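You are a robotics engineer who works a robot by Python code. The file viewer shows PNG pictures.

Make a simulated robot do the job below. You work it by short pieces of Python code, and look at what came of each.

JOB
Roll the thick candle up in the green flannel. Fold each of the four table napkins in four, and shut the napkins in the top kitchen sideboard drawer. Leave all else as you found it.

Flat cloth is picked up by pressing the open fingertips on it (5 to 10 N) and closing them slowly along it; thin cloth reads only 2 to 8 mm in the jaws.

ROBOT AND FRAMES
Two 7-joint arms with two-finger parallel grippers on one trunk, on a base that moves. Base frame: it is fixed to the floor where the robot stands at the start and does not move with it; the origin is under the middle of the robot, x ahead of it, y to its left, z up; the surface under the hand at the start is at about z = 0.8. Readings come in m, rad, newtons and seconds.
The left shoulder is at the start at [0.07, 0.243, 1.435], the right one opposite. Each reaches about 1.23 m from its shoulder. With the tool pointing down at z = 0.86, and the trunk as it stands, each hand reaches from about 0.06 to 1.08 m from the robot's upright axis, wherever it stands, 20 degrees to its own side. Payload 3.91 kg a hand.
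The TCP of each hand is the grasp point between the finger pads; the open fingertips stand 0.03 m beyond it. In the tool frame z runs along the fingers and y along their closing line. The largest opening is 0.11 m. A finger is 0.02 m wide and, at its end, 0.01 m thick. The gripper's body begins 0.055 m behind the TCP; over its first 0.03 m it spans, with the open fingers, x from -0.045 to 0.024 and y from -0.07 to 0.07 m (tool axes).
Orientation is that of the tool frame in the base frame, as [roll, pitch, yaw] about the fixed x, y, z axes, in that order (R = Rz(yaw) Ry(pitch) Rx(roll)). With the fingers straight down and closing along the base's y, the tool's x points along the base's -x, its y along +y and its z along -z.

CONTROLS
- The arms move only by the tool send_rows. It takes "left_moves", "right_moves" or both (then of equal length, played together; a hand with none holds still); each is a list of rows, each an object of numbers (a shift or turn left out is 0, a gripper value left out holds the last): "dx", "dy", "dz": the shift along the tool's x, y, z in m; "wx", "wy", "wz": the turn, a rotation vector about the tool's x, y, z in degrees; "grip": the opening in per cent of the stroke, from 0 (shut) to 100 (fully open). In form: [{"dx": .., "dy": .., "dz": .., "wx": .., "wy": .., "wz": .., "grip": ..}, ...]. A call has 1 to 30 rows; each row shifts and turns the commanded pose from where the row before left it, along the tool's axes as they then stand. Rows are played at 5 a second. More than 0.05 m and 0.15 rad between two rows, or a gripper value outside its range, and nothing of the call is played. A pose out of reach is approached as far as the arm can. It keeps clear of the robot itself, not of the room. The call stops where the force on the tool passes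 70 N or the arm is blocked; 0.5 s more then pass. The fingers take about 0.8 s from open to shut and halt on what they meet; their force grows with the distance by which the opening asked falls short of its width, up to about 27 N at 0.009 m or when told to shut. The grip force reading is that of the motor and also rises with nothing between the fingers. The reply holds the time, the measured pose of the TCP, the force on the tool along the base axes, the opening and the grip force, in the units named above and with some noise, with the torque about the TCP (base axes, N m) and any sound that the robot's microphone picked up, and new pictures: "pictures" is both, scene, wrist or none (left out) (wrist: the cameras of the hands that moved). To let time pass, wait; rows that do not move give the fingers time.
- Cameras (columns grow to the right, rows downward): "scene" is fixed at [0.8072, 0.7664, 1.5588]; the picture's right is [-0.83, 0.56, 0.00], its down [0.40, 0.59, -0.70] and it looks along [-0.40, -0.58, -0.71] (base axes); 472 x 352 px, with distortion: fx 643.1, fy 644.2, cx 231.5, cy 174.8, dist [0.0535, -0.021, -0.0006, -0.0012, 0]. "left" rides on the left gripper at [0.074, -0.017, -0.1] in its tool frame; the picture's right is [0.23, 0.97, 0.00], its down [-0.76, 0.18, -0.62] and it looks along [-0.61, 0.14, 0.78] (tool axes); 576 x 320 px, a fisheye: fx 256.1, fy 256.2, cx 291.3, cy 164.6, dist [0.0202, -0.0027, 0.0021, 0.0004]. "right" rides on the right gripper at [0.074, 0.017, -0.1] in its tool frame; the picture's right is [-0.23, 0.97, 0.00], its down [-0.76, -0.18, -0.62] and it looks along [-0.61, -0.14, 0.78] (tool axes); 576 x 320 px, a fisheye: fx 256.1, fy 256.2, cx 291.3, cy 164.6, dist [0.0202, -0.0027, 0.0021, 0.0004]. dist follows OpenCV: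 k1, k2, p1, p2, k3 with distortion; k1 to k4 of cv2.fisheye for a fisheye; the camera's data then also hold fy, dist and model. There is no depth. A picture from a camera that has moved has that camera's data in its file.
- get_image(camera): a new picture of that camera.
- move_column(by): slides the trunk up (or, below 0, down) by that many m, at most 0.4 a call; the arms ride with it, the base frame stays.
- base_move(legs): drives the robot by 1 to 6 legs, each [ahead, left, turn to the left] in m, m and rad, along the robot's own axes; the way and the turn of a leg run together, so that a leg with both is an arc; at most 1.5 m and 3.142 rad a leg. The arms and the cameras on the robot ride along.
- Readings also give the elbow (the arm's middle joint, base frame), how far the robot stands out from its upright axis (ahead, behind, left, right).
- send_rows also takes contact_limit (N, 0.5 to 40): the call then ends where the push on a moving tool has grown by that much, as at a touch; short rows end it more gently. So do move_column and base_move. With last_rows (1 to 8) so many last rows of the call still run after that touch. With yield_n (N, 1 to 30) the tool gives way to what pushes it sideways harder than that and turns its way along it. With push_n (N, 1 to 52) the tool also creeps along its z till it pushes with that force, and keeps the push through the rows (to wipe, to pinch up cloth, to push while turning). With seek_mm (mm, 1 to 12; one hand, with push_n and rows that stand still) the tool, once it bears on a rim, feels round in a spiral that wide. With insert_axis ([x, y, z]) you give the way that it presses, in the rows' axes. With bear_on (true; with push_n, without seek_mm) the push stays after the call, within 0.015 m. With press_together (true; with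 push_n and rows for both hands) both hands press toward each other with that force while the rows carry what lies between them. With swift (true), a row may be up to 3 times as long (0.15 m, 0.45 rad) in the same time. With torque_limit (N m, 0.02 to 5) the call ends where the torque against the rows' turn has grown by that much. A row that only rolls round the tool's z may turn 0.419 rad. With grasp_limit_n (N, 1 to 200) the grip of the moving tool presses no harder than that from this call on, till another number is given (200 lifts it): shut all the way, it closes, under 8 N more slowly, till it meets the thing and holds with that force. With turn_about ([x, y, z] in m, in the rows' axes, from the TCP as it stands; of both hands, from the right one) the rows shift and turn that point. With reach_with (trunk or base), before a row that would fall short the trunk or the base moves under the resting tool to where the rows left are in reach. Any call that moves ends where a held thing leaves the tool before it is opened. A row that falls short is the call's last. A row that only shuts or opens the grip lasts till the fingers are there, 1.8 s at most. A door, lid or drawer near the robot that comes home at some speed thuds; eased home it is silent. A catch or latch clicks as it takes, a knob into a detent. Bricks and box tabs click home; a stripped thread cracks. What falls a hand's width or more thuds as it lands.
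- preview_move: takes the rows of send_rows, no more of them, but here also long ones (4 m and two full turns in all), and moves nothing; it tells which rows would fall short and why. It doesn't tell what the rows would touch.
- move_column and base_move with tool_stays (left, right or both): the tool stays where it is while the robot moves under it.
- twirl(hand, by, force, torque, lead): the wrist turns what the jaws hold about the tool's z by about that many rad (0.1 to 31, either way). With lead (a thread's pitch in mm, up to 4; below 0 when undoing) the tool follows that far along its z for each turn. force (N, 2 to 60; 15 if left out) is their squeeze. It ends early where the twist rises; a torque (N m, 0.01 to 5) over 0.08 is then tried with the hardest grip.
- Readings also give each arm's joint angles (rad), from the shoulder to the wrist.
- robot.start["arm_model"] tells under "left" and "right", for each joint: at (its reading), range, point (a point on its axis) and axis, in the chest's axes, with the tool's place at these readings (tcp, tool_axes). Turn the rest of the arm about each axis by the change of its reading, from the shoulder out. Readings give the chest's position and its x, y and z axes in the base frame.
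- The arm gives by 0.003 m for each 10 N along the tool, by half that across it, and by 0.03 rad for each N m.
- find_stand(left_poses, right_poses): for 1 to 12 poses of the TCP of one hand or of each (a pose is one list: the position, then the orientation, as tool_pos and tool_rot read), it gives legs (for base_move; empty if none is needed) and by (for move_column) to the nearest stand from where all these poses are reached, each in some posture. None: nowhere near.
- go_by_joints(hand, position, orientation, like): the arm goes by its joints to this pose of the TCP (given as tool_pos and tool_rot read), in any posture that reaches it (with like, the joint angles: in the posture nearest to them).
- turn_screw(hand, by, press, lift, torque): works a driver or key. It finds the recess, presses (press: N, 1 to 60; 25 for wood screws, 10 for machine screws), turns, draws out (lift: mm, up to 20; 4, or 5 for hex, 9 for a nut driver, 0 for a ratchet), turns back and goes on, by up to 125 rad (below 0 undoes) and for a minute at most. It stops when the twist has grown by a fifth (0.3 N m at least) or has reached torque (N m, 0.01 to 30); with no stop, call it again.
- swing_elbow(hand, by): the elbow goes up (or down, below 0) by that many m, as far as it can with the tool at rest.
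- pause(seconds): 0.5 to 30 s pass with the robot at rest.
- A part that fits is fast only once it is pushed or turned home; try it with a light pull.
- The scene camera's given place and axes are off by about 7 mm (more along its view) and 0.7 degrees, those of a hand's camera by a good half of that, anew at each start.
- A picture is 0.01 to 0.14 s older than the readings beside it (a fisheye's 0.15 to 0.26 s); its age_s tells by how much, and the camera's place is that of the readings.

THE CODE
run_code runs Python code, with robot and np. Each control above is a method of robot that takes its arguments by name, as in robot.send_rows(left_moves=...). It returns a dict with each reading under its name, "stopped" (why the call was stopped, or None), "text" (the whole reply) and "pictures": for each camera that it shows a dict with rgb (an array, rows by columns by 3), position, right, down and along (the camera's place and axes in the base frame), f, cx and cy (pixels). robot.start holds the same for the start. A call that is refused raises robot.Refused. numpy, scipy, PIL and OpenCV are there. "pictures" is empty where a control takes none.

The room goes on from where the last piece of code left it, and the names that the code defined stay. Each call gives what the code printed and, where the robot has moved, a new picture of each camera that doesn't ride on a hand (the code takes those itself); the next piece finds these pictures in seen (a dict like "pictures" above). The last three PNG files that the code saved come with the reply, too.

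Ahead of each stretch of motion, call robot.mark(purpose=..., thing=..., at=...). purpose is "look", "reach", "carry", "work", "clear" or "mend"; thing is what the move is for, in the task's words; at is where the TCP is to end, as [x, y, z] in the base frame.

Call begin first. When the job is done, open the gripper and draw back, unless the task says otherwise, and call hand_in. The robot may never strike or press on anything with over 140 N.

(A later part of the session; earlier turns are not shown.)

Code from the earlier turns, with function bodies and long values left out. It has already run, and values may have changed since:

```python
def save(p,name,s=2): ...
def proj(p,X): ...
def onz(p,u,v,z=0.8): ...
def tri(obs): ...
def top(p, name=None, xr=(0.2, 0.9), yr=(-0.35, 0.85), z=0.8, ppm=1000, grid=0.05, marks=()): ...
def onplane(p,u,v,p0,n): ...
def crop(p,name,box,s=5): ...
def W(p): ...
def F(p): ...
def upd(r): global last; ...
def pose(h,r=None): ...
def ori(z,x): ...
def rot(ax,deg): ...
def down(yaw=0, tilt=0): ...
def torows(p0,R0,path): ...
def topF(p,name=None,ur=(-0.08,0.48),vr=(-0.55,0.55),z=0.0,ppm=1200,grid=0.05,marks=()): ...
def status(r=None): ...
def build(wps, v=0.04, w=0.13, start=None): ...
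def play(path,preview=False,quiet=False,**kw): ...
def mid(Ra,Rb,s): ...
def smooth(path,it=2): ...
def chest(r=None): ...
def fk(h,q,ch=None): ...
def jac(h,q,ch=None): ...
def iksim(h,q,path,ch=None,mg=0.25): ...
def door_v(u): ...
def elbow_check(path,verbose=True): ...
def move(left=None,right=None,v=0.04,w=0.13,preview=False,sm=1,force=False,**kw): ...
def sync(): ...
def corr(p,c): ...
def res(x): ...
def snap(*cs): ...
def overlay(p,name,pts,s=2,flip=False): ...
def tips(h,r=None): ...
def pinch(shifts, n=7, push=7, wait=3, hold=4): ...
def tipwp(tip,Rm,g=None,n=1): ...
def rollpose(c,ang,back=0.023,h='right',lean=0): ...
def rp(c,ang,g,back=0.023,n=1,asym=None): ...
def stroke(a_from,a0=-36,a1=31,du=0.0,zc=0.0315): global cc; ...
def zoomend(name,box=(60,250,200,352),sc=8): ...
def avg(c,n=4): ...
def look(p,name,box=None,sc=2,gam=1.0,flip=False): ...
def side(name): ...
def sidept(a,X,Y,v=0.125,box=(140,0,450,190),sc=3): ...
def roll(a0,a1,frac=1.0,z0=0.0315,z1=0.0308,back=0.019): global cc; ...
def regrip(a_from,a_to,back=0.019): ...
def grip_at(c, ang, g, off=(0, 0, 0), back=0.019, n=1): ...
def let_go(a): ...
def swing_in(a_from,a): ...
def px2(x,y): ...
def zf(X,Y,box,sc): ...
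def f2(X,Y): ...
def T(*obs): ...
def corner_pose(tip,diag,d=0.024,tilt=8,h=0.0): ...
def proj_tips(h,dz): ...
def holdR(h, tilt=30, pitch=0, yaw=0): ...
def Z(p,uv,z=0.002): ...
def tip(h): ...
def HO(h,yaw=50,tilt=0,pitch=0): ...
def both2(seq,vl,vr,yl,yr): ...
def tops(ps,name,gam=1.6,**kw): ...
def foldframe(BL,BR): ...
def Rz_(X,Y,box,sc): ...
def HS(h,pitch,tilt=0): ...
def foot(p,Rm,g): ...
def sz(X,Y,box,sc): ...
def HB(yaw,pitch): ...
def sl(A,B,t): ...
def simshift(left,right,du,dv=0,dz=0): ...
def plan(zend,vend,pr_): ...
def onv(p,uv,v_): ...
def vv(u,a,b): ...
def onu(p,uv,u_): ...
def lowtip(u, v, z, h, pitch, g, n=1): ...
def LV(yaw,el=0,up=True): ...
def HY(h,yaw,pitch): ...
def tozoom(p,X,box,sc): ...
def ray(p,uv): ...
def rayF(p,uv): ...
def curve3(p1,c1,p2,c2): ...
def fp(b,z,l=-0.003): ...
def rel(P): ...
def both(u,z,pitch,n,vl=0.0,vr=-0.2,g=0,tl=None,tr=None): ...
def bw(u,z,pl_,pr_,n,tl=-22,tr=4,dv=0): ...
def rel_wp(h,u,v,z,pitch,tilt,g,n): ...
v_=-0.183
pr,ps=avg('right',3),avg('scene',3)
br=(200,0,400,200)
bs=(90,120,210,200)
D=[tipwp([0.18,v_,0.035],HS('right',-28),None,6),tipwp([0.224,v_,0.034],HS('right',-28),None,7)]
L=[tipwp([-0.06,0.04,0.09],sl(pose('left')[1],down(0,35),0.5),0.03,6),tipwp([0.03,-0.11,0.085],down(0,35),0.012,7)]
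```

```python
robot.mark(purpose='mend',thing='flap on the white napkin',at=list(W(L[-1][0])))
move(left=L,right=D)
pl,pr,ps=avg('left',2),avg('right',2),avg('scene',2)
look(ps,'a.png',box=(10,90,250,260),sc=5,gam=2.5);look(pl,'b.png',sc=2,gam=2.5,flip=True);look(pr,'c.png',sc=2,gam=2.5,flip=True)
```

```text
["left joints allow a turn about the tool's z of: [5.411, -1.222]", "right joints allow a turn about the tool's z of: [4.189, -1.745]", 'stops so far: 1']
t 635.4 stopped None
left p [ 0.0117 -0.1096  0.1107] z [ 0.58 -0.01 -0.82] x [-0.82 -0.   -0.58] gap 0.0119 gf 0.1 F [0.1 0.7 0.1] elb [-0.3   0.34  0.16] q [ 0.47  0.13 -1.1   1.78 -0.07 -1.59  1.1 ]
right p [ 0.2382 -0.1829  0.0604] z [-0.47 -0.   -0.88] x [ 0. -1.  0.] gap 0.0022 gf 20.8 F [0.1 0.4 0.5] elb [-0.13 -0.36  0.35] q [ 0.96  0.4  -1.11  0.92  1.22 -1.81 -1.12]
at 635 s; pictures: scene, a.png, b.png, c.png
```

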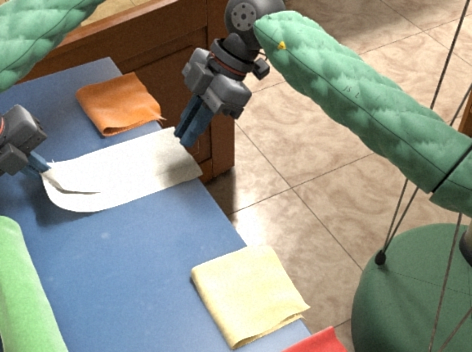

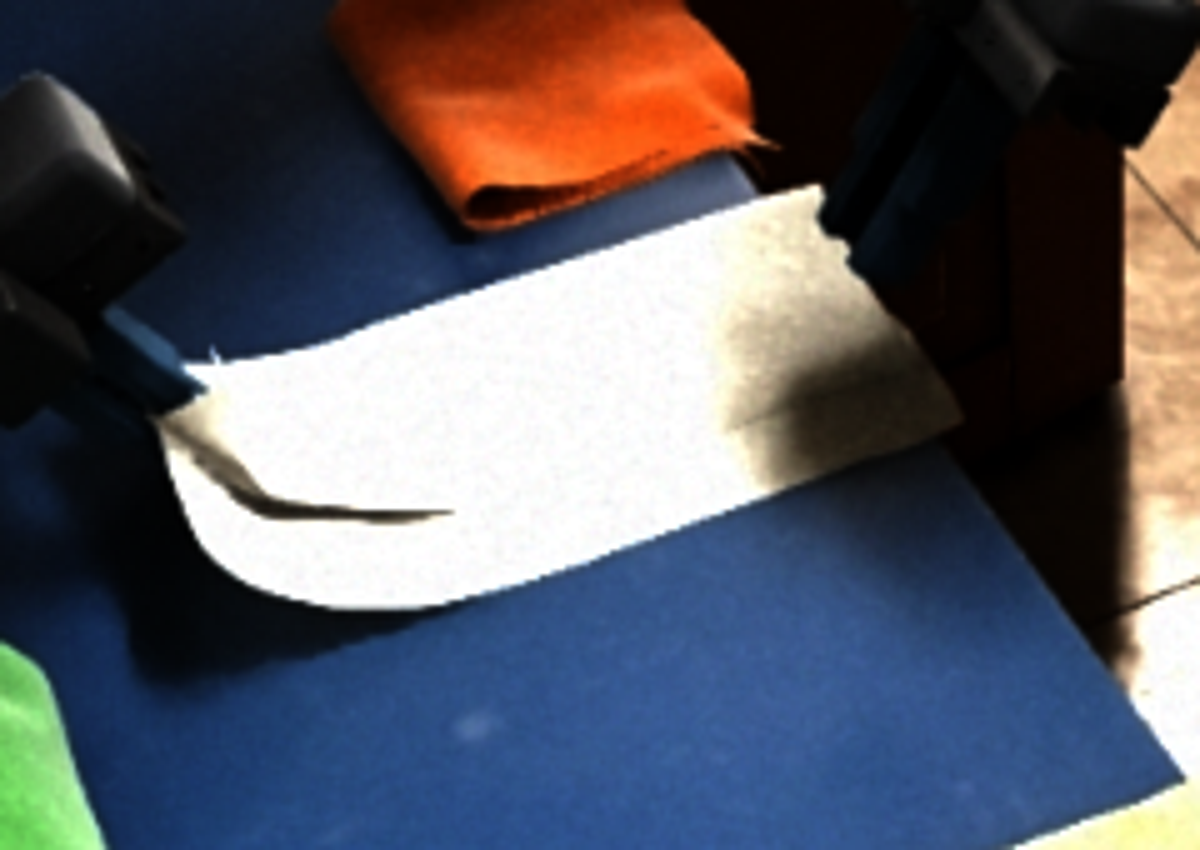

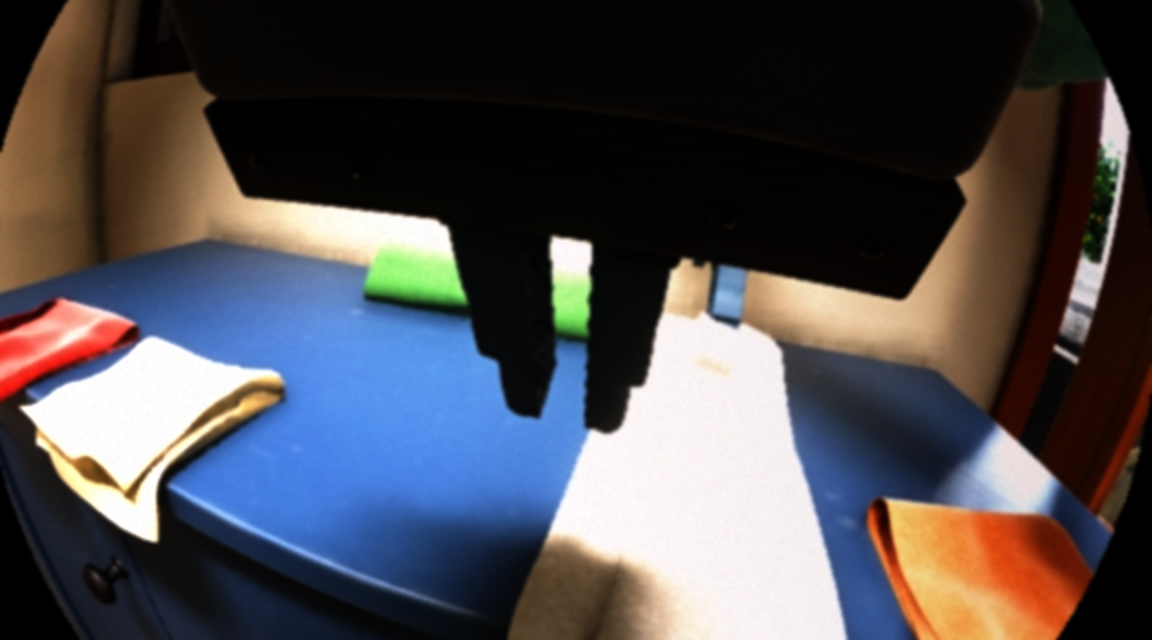

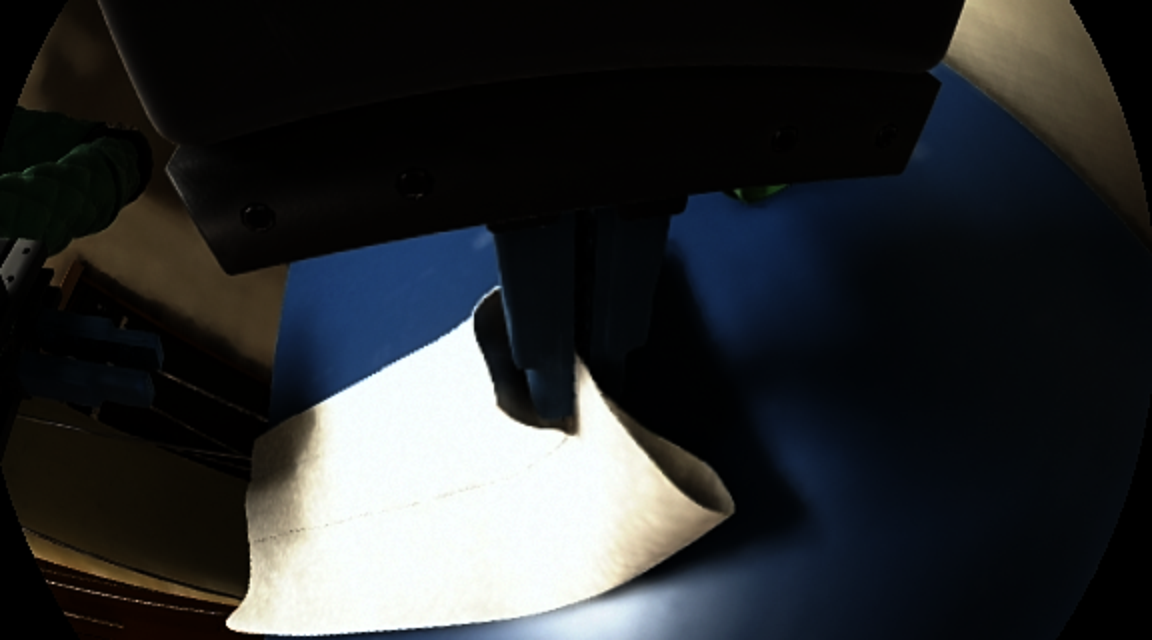

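```python
tops([ps,pr,pl],'c.png',gam=3,ur=(-0.04,0.26),vr=(-0.27,-0.08),ppm=2500,z=0.005)
look(pl,'b.png',box=(140,0,330,180),sc=6,gam=1.3,flip=True)
print(F(pl['position']))
```

```text
[-0.1073 -0.1277  0.156 ]
at 635 s; pictures: c.png, b.png
```

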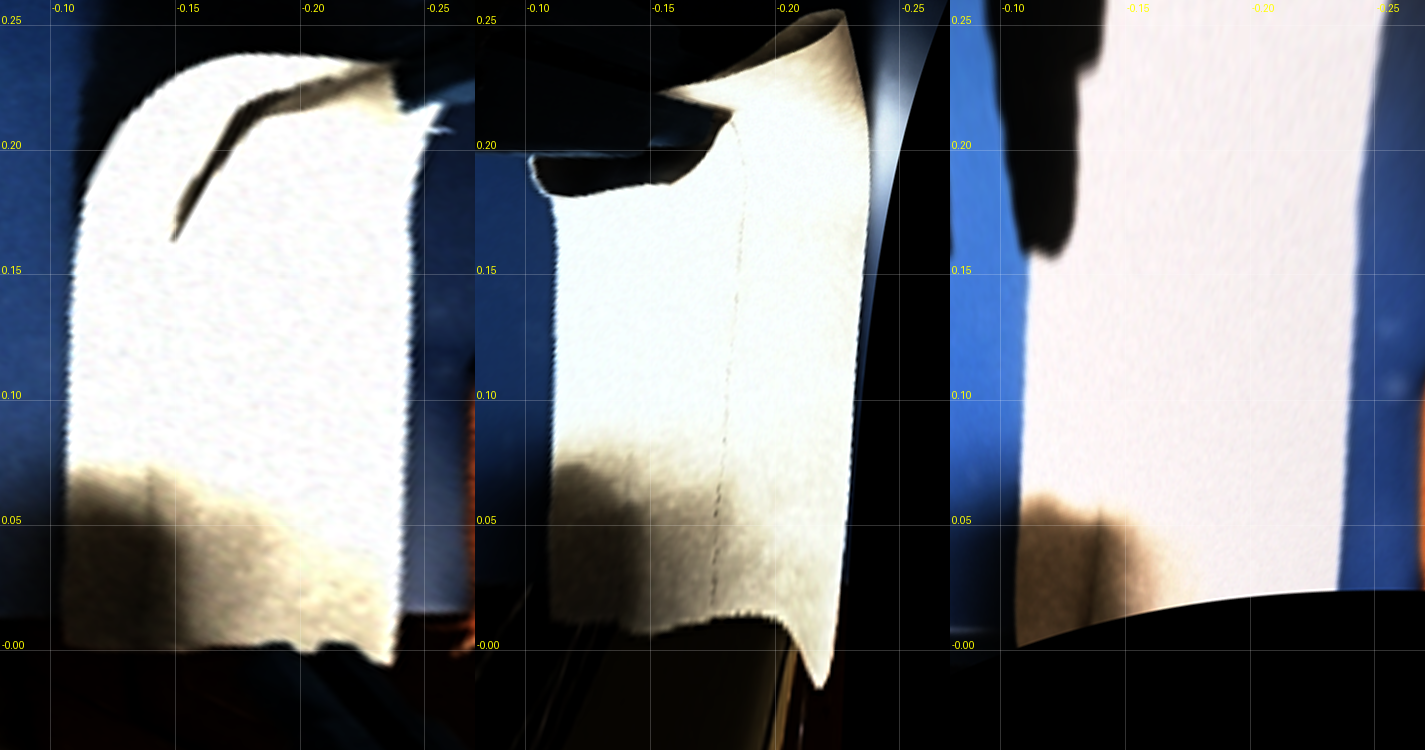

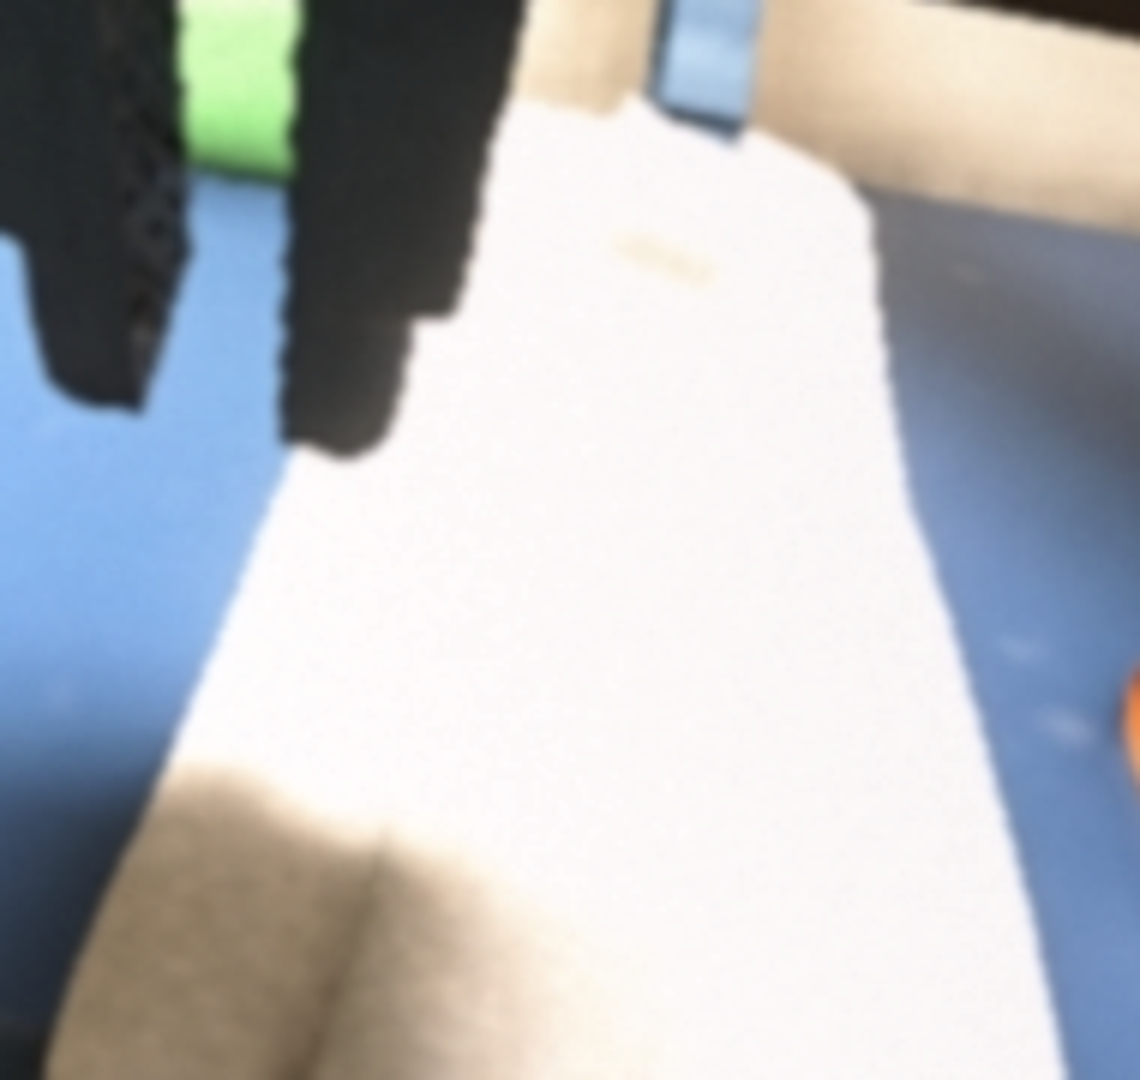

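```python
Rs=rot([1,0,0],1.5)@down(0,27)
print(Rs[:,1])   # closing line; the finger on the -V side is to be a little lower
uc=0.15
def sw(vc,g,z,n): return tipwp([uc,vc,z],Rs,g,n)
L=[tipwp([0.11,-0.17,0.045],Rs,0.018,3),sw(-0.19,0.018,0.014,3)]
move(left=L,preview=True)
robot.mark(purpose='mend',thing='flap on the white napkin',at=list(W(L[-1][0])))
move(left=L)
pl,pr,ps=snap('left','right','scene')
look(ps,'a.png',box=(10,90,250,260),sc=5,gam=2.0);look(pl,'b.png',box=(190,0,390,180),sc=5,gam=1.5,flip=True);look(pr,'c.png',sc=2,gam=1.5,flip=True)
print(np.array(tips('left')).round(4))
```

```text
[0.     0.9997 0.0262]
   left elbow clearance 0.54 at [-0.28  0.31  0.17] end [-0.23  0.22  0.21] minz 0.17 q_end [ 0.62 -0.09 -1.04  1.24  0.07 -1.41  1.02] least margin j2 0.31
6 rows: every row is in reach
   ["left joints allow a turn about the tool's z of: [4.887, -0.698]", 'stops so far: 1']
t 637.2 stopped None
left p [ 0.136  -0.1911  0.0401] z [ 0.45  0.03 -0.89] x [-0.89  0.01 -0.45] gap 0.0189 gf 0.1 F [0.2 0.7 0.4] elb [-0.24  0.22  0.21] q [ 0.61 -0.09 -1.04  1.26  0.06 -1.42  1.02]
right p [ 0.2382 -0.1831  0.0607] z [-0.47 -0.   -0.88] x [ 0. -1.  0.] gap 0.0022 gf 21.6 F [0.6 0.6 0.2] elb [-0.13 -0.36  0.36] q [ 0.96  0.4  -1.11  0.93  1.22 -1.81 -1.12]
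[[ 0.1584 -0.1999  0.0176]
 [ 0.1584 -0.2099  0.0173]
 [ 0.1406 -0.1996  0.0086]
 [ 0.1406 -0.2096  0.0083]
 [ 0.1585 -0.181   0.0182]
 [ 0.1585 -0.171   0.0185]
 [ 0.1406 -0.1808  0.0091]
 [ 0.1406 -0.1708  0.0094]]
at 637 s; pictures: scene, a.png, b.png, c.png
```

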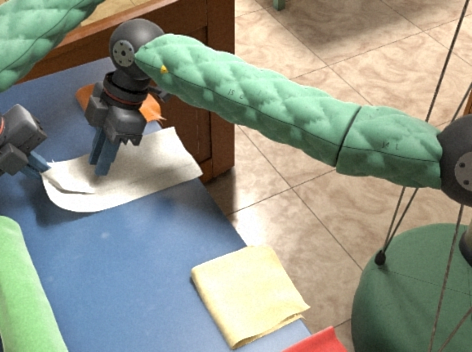

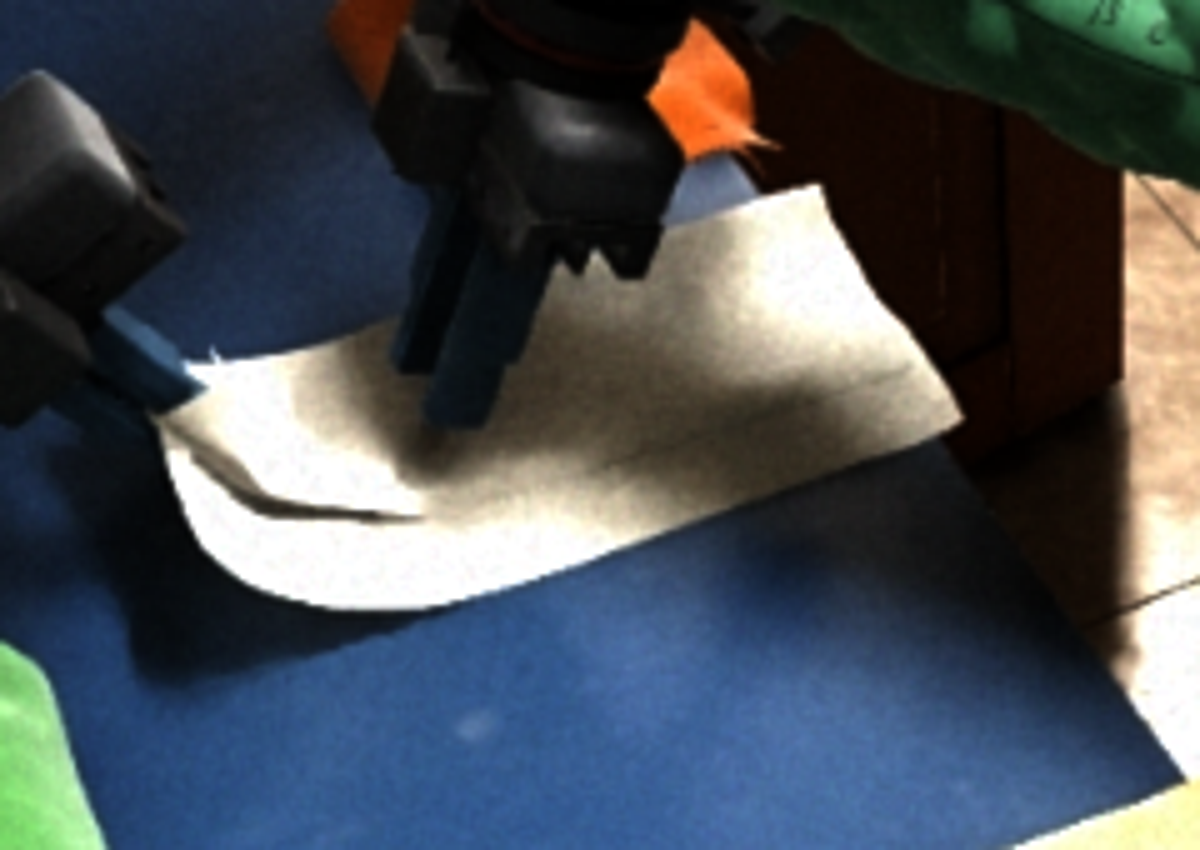

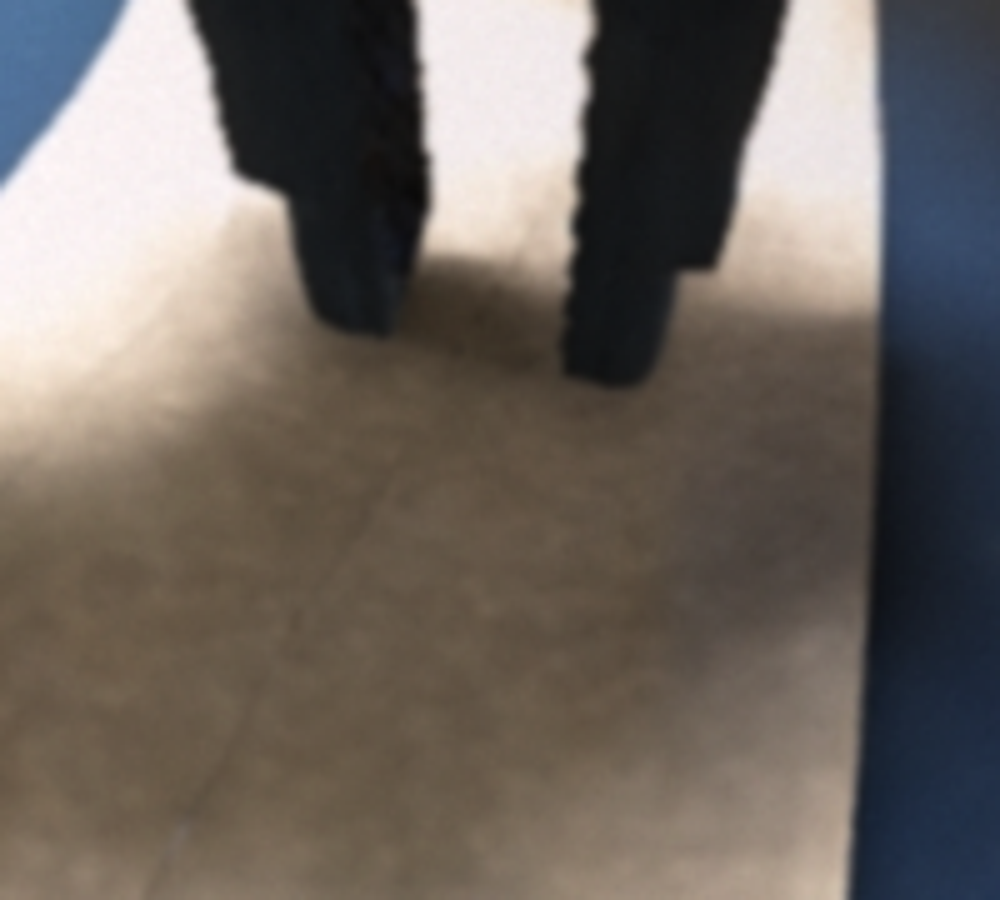

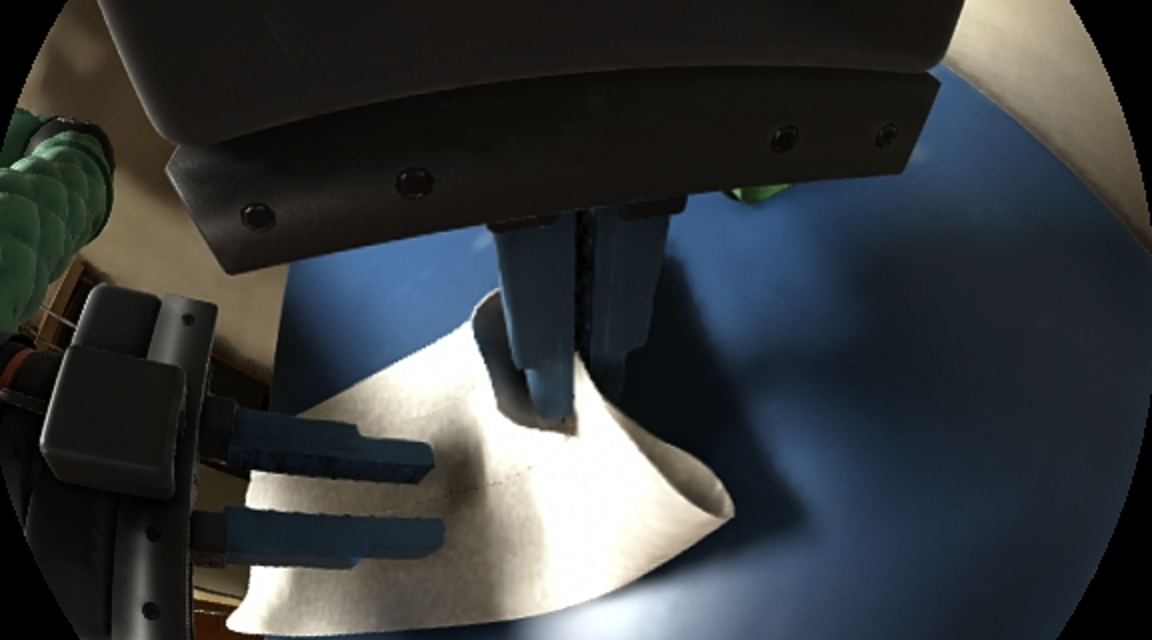

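```python
def swp(g,z,n,roll): return tipwp([uc,-0.1995+g/2,z],rot([1,0,0],roll)@down(0,27),g,n)
L=[swp(0.019,0.010,2,1.5),swp(0.019,0.010,4,1.5),swp(0.04,0.010,4,0.8),swp(0.062,0.010,4,0.5)]
r=move(left=L,sm=0,push_n=3);sync()
print(np.array(tips('left')).round(4))
pl,pr,ps=snap('left','right','scene')
look(ps,'a.png',box=(10,90,250,260),sc=5,gam=2.0);look(pl,'b.png',box=(190,0,390,180),sc=5,gam=1.5,flip=True);look(pr,'c.png',sc=2,gam=1.5,flip=True)
```

```text
off left [ 0.0023  0.0004 -0.004 ] 0.002
   ["left joints allow a turn about the tool's z of: [4.887, -0.873]", 'stops so far: 1']
t 640.5 stopped None
left p [ 0.1387 -0.1684  0.0327] z [ 0.45  0.01 -0.89] x [-0.89  0.01 -0.45] gap 0.0616 gf 0.1 F [ 0.9 -0.2  3.6] elb [-0.25  0.24  0.2 ] q [ 0.59 -0.05 -1.02  1.29  0.07 -1.4   1.  ]
right p [ 0.2382 -0.1833  0.0604] z [-0.47 -0.   -0.88] x [ 0. -1.  0.] gap 0.0022 gf 21.1 F [0.8 0.7 0.1] elb [-0.13 -0.36  0.36] q [ 0.96  0.4  -1.11  0.92  1.22 -1.81 -1.12]
[[ 0.1612 -0.199   0.0102]
 [ 0.1612 -0.209   0.0101]
 [ 0.1433 -0.1989  0.0011]
 [ 0.1433 -0.2089  0.001 ]
 [ 0.1613 -0.1374  0.0108]
 [ 0.1613 -0.1274  0.0109]
 [ 0.1435 -0.1373  0.0017]
 [ 0.1435 -0.1273  0.0018]]
at 641 s; pictures: scene, a.png, b.png, c.png
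```

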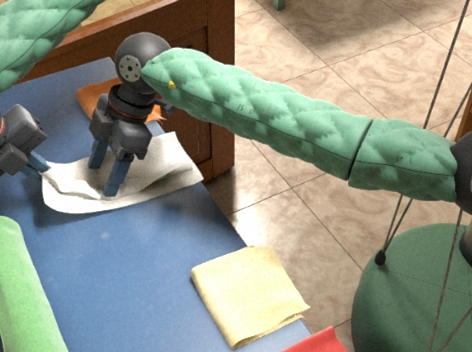

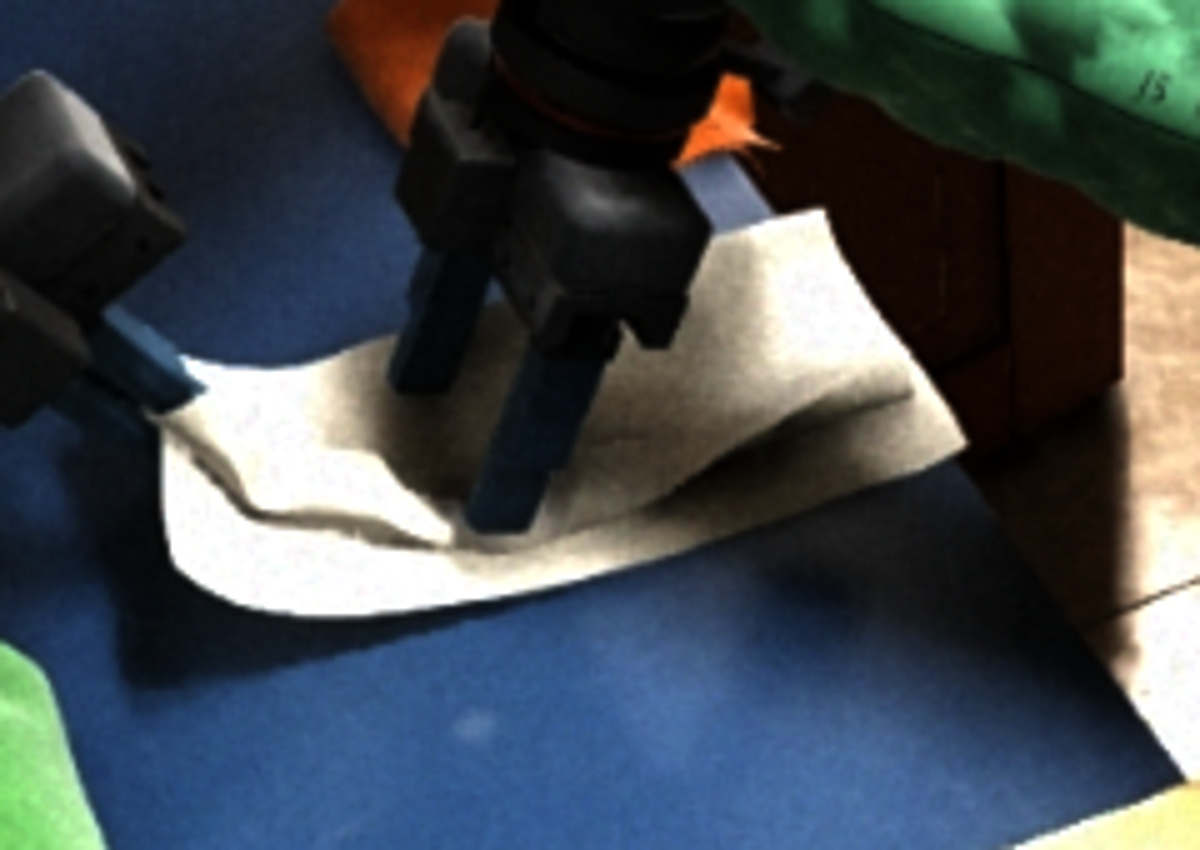

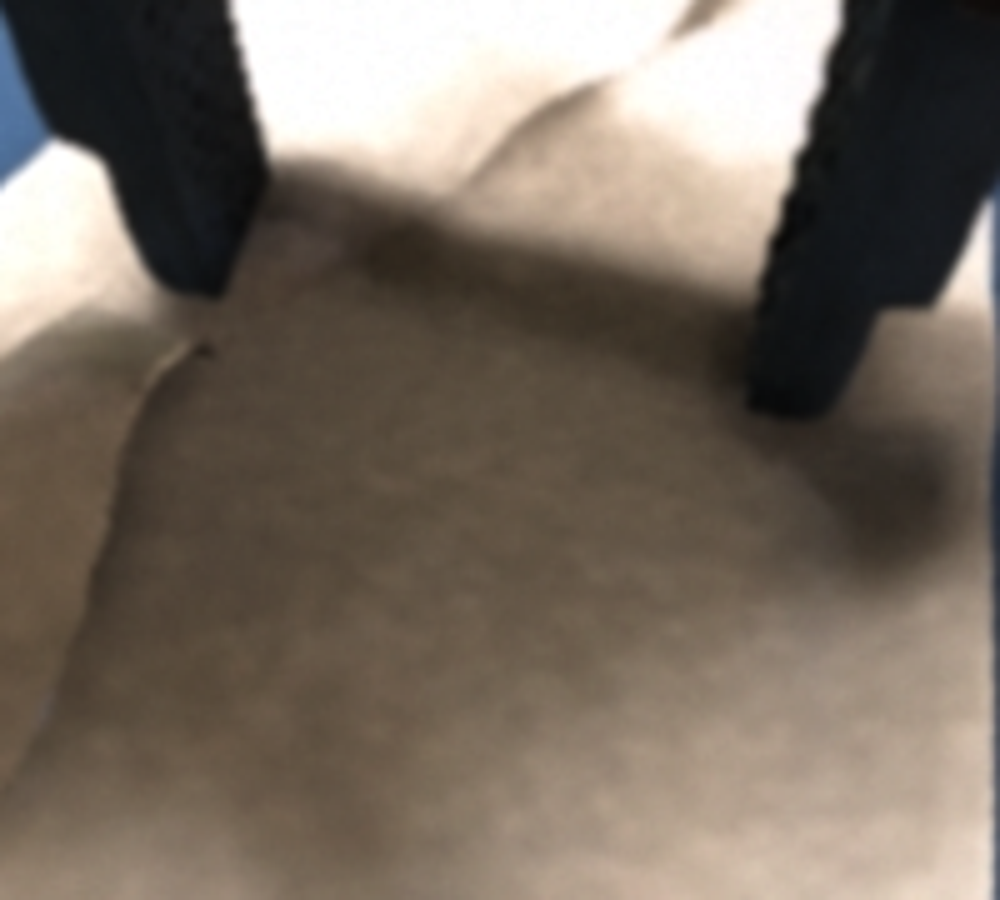

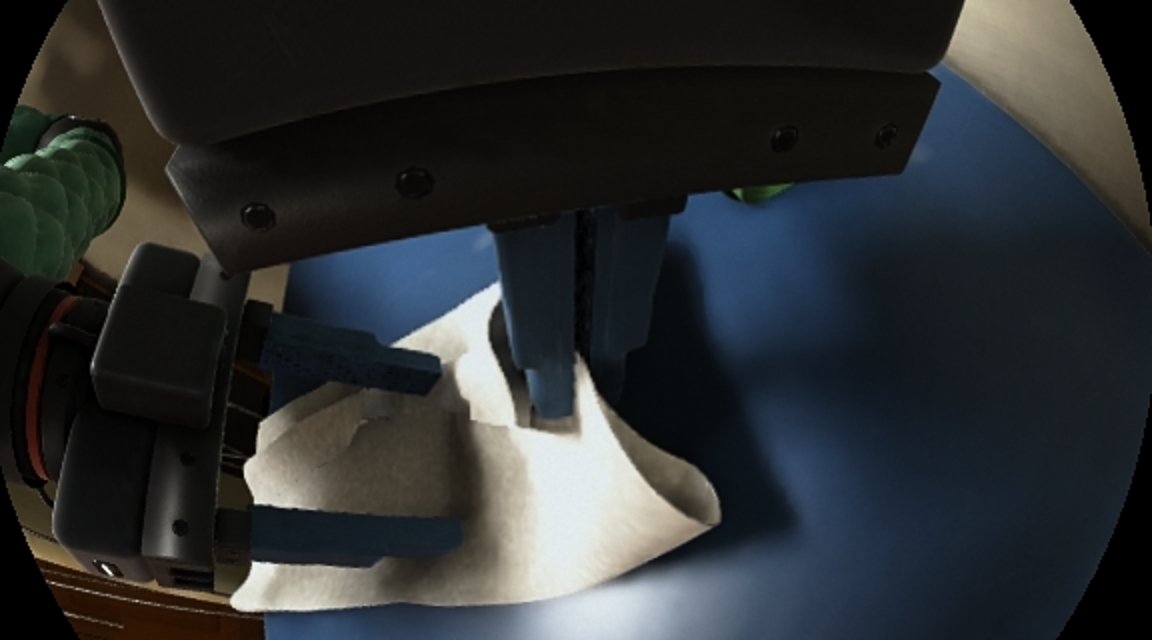

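```python
t0=tip('left');uc=t0[0];z0=t0[2]
def swp(g,n,roll): return tipwp([uc,-0.199+g/2,z0],rot([1,0,0],roll)@down(0,27),g,n)
L=[swp(0.085,4,0.2),swp(0.108,4,0.0),swp(0.108,1,0.0)]
r=move(left=L,sm=0,push_n=3);sync()
print(np.array(tips('left')).round(4))
pl,pr,ps=snap('left','right','scene')
look(ps,'a.png',box=(10,90,250,260),sc=5,gam=2.0);look(pl,'b.png',box=(150,0,450,180),sc=4,gam=1.5,flip=True);look(pr,'c.png',sc=2,gam=1.5,flip=True)
```

```text
["left joints allow a turn about the tool's z of: [4.887, -0.873]", 'stops so far: 1']
t 642.5 stopped None
left p [ 0.1392 -0.1456  0.0324] z [ 0.46 -0.   -0.89] x [-0.89 -0.   -0.46] gap 0.1074 gf 0.1 F [-0.1  0.2  2.9] elb [-0.25  0.26  0.19] q [ 0.58 -0.02 -1.01  1.33  0.07 -1.39  1.  ]
right p [ 0.2382 -0.1833  0.0605] z [-0.47 -0.   -0.88] x [ 0. -1.  0.] gap 0.0022 gf 21.1 F [0.7 0.8 0.3] elb [-0.13 -0.36  0.36] q [ 0.96  0.4  -1.11  0.92  1.22 -1.81 -1.12]
[[ 0.1618 -0.1994  0.0105]
 [ 0.1618 -0.2094  0.0105]
 [ 0.144  -0.1994  0.0013]
 [ 0.144  -0.2094  0.0014]
 [ 0.1619 -0.092   0.0101]
 [ 0.1619 -0.082   0.0101]
 [ 0.1441 -0.092   0.001 ]
 [ 0.1441 -0.082   0.0009]]
at 643 s; pictures: scene, a.png, b.png, c.png
```

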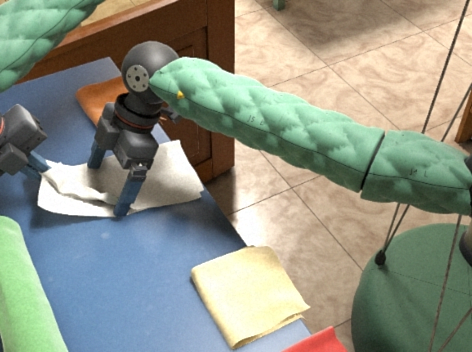

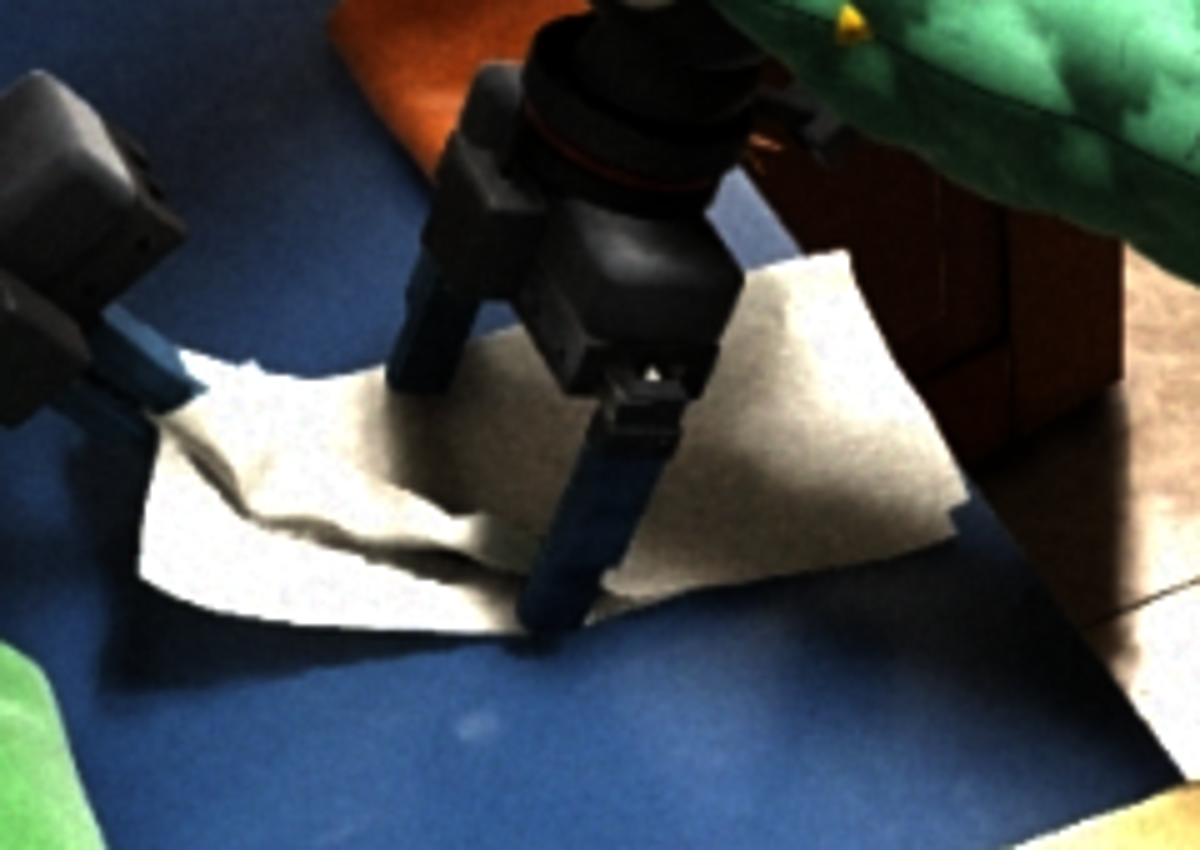

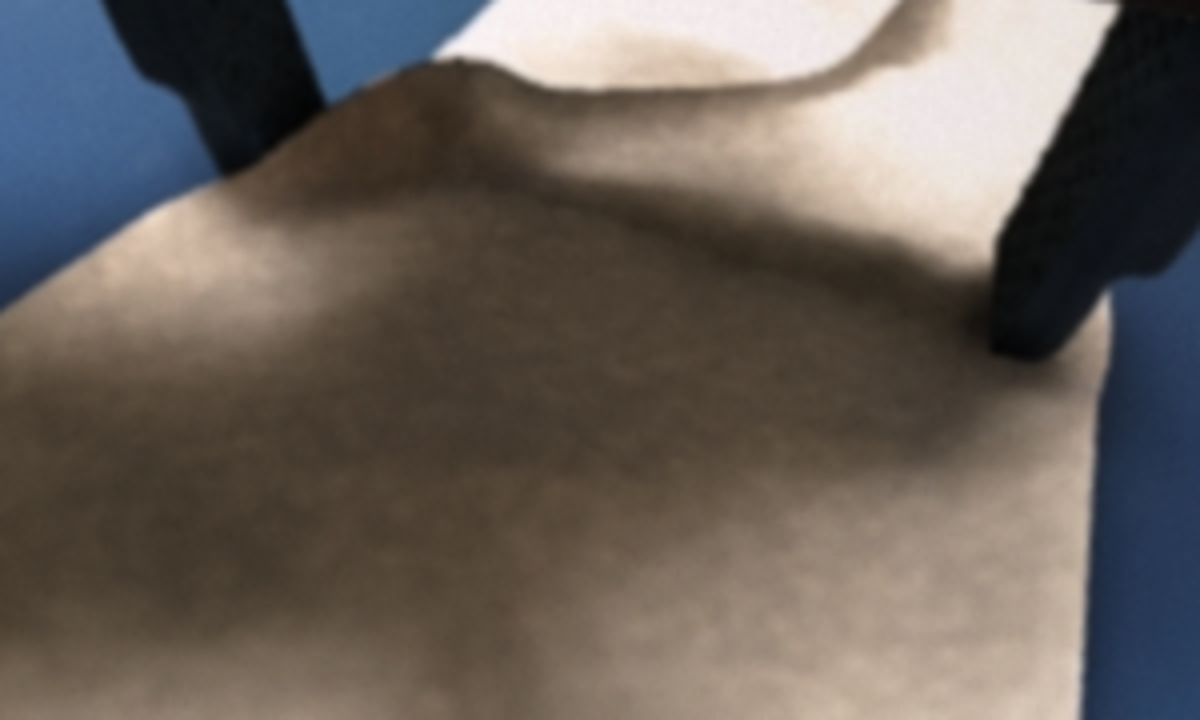

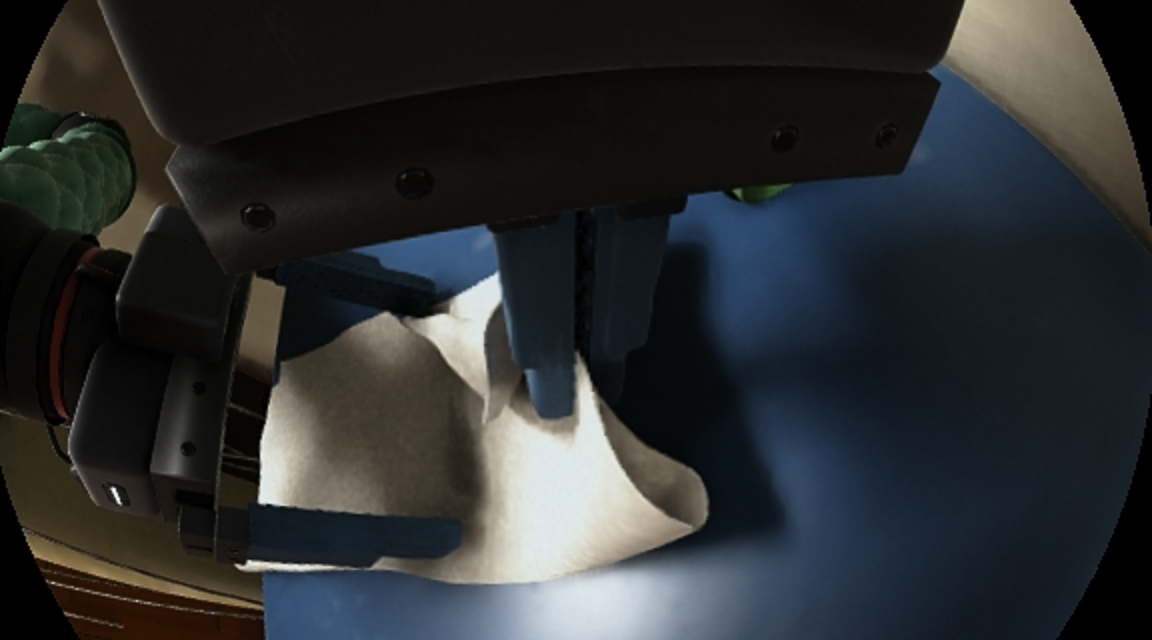

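```python
t0=tip('left');Rl=pose('left')[1]
L=[tipwp(t0+[0,0.003,0.015],Rl,0.108,2),tipwp(t0+[-0.02,0.012,0.05],Rl,0.08,2)]
robot.mark(purpose='mend',thing='flap on the white napkin',at=list(W(L[-1][0])))
move(left=L,sm=0)
pl,pr,ps=snap('left','right','scene')
look(ps,'a.png',box=(10,90,250,260),sc=5,gam=2.0);look(pl,'b.png',box=(150,0,450,180),sc=4,gam=2.5,flip=True);look(pr,'c.png',sc=2,gam=2.0,flip=True)
```

```text
["left joints allow a turn about the tool's z of: [5.061, -1.047]", 'stops so far: 1']
t 643.8 stopped None
left p [ 0.1192 -0.1328  0.0813] z [ 0.46 -0.   -0.89] x [-0.89 -0.   -0.46] gap 0.0796 gf 0.0 F [ 0.1  0.4 -0.2] elb [-0.26  0.28  0.19] q [ 0.56  0.02 -0.99  1.48  0.08 -1.5   0.98]
right p [ 0.2381 -0.1833  0.0605] z [-0.47 -0.   -0.88] x [ 0. -1.  0.] gap 0.0022 gf 20.9 F [ 1.   0.5 -0.1] elb [-0.13 -0.36  0.36] q [ 0.96  0.4  -1.11  0.92  1.22 -1.81 -1.12]
at 644 s; pictures: scene, a.png, b.png, c.png
```

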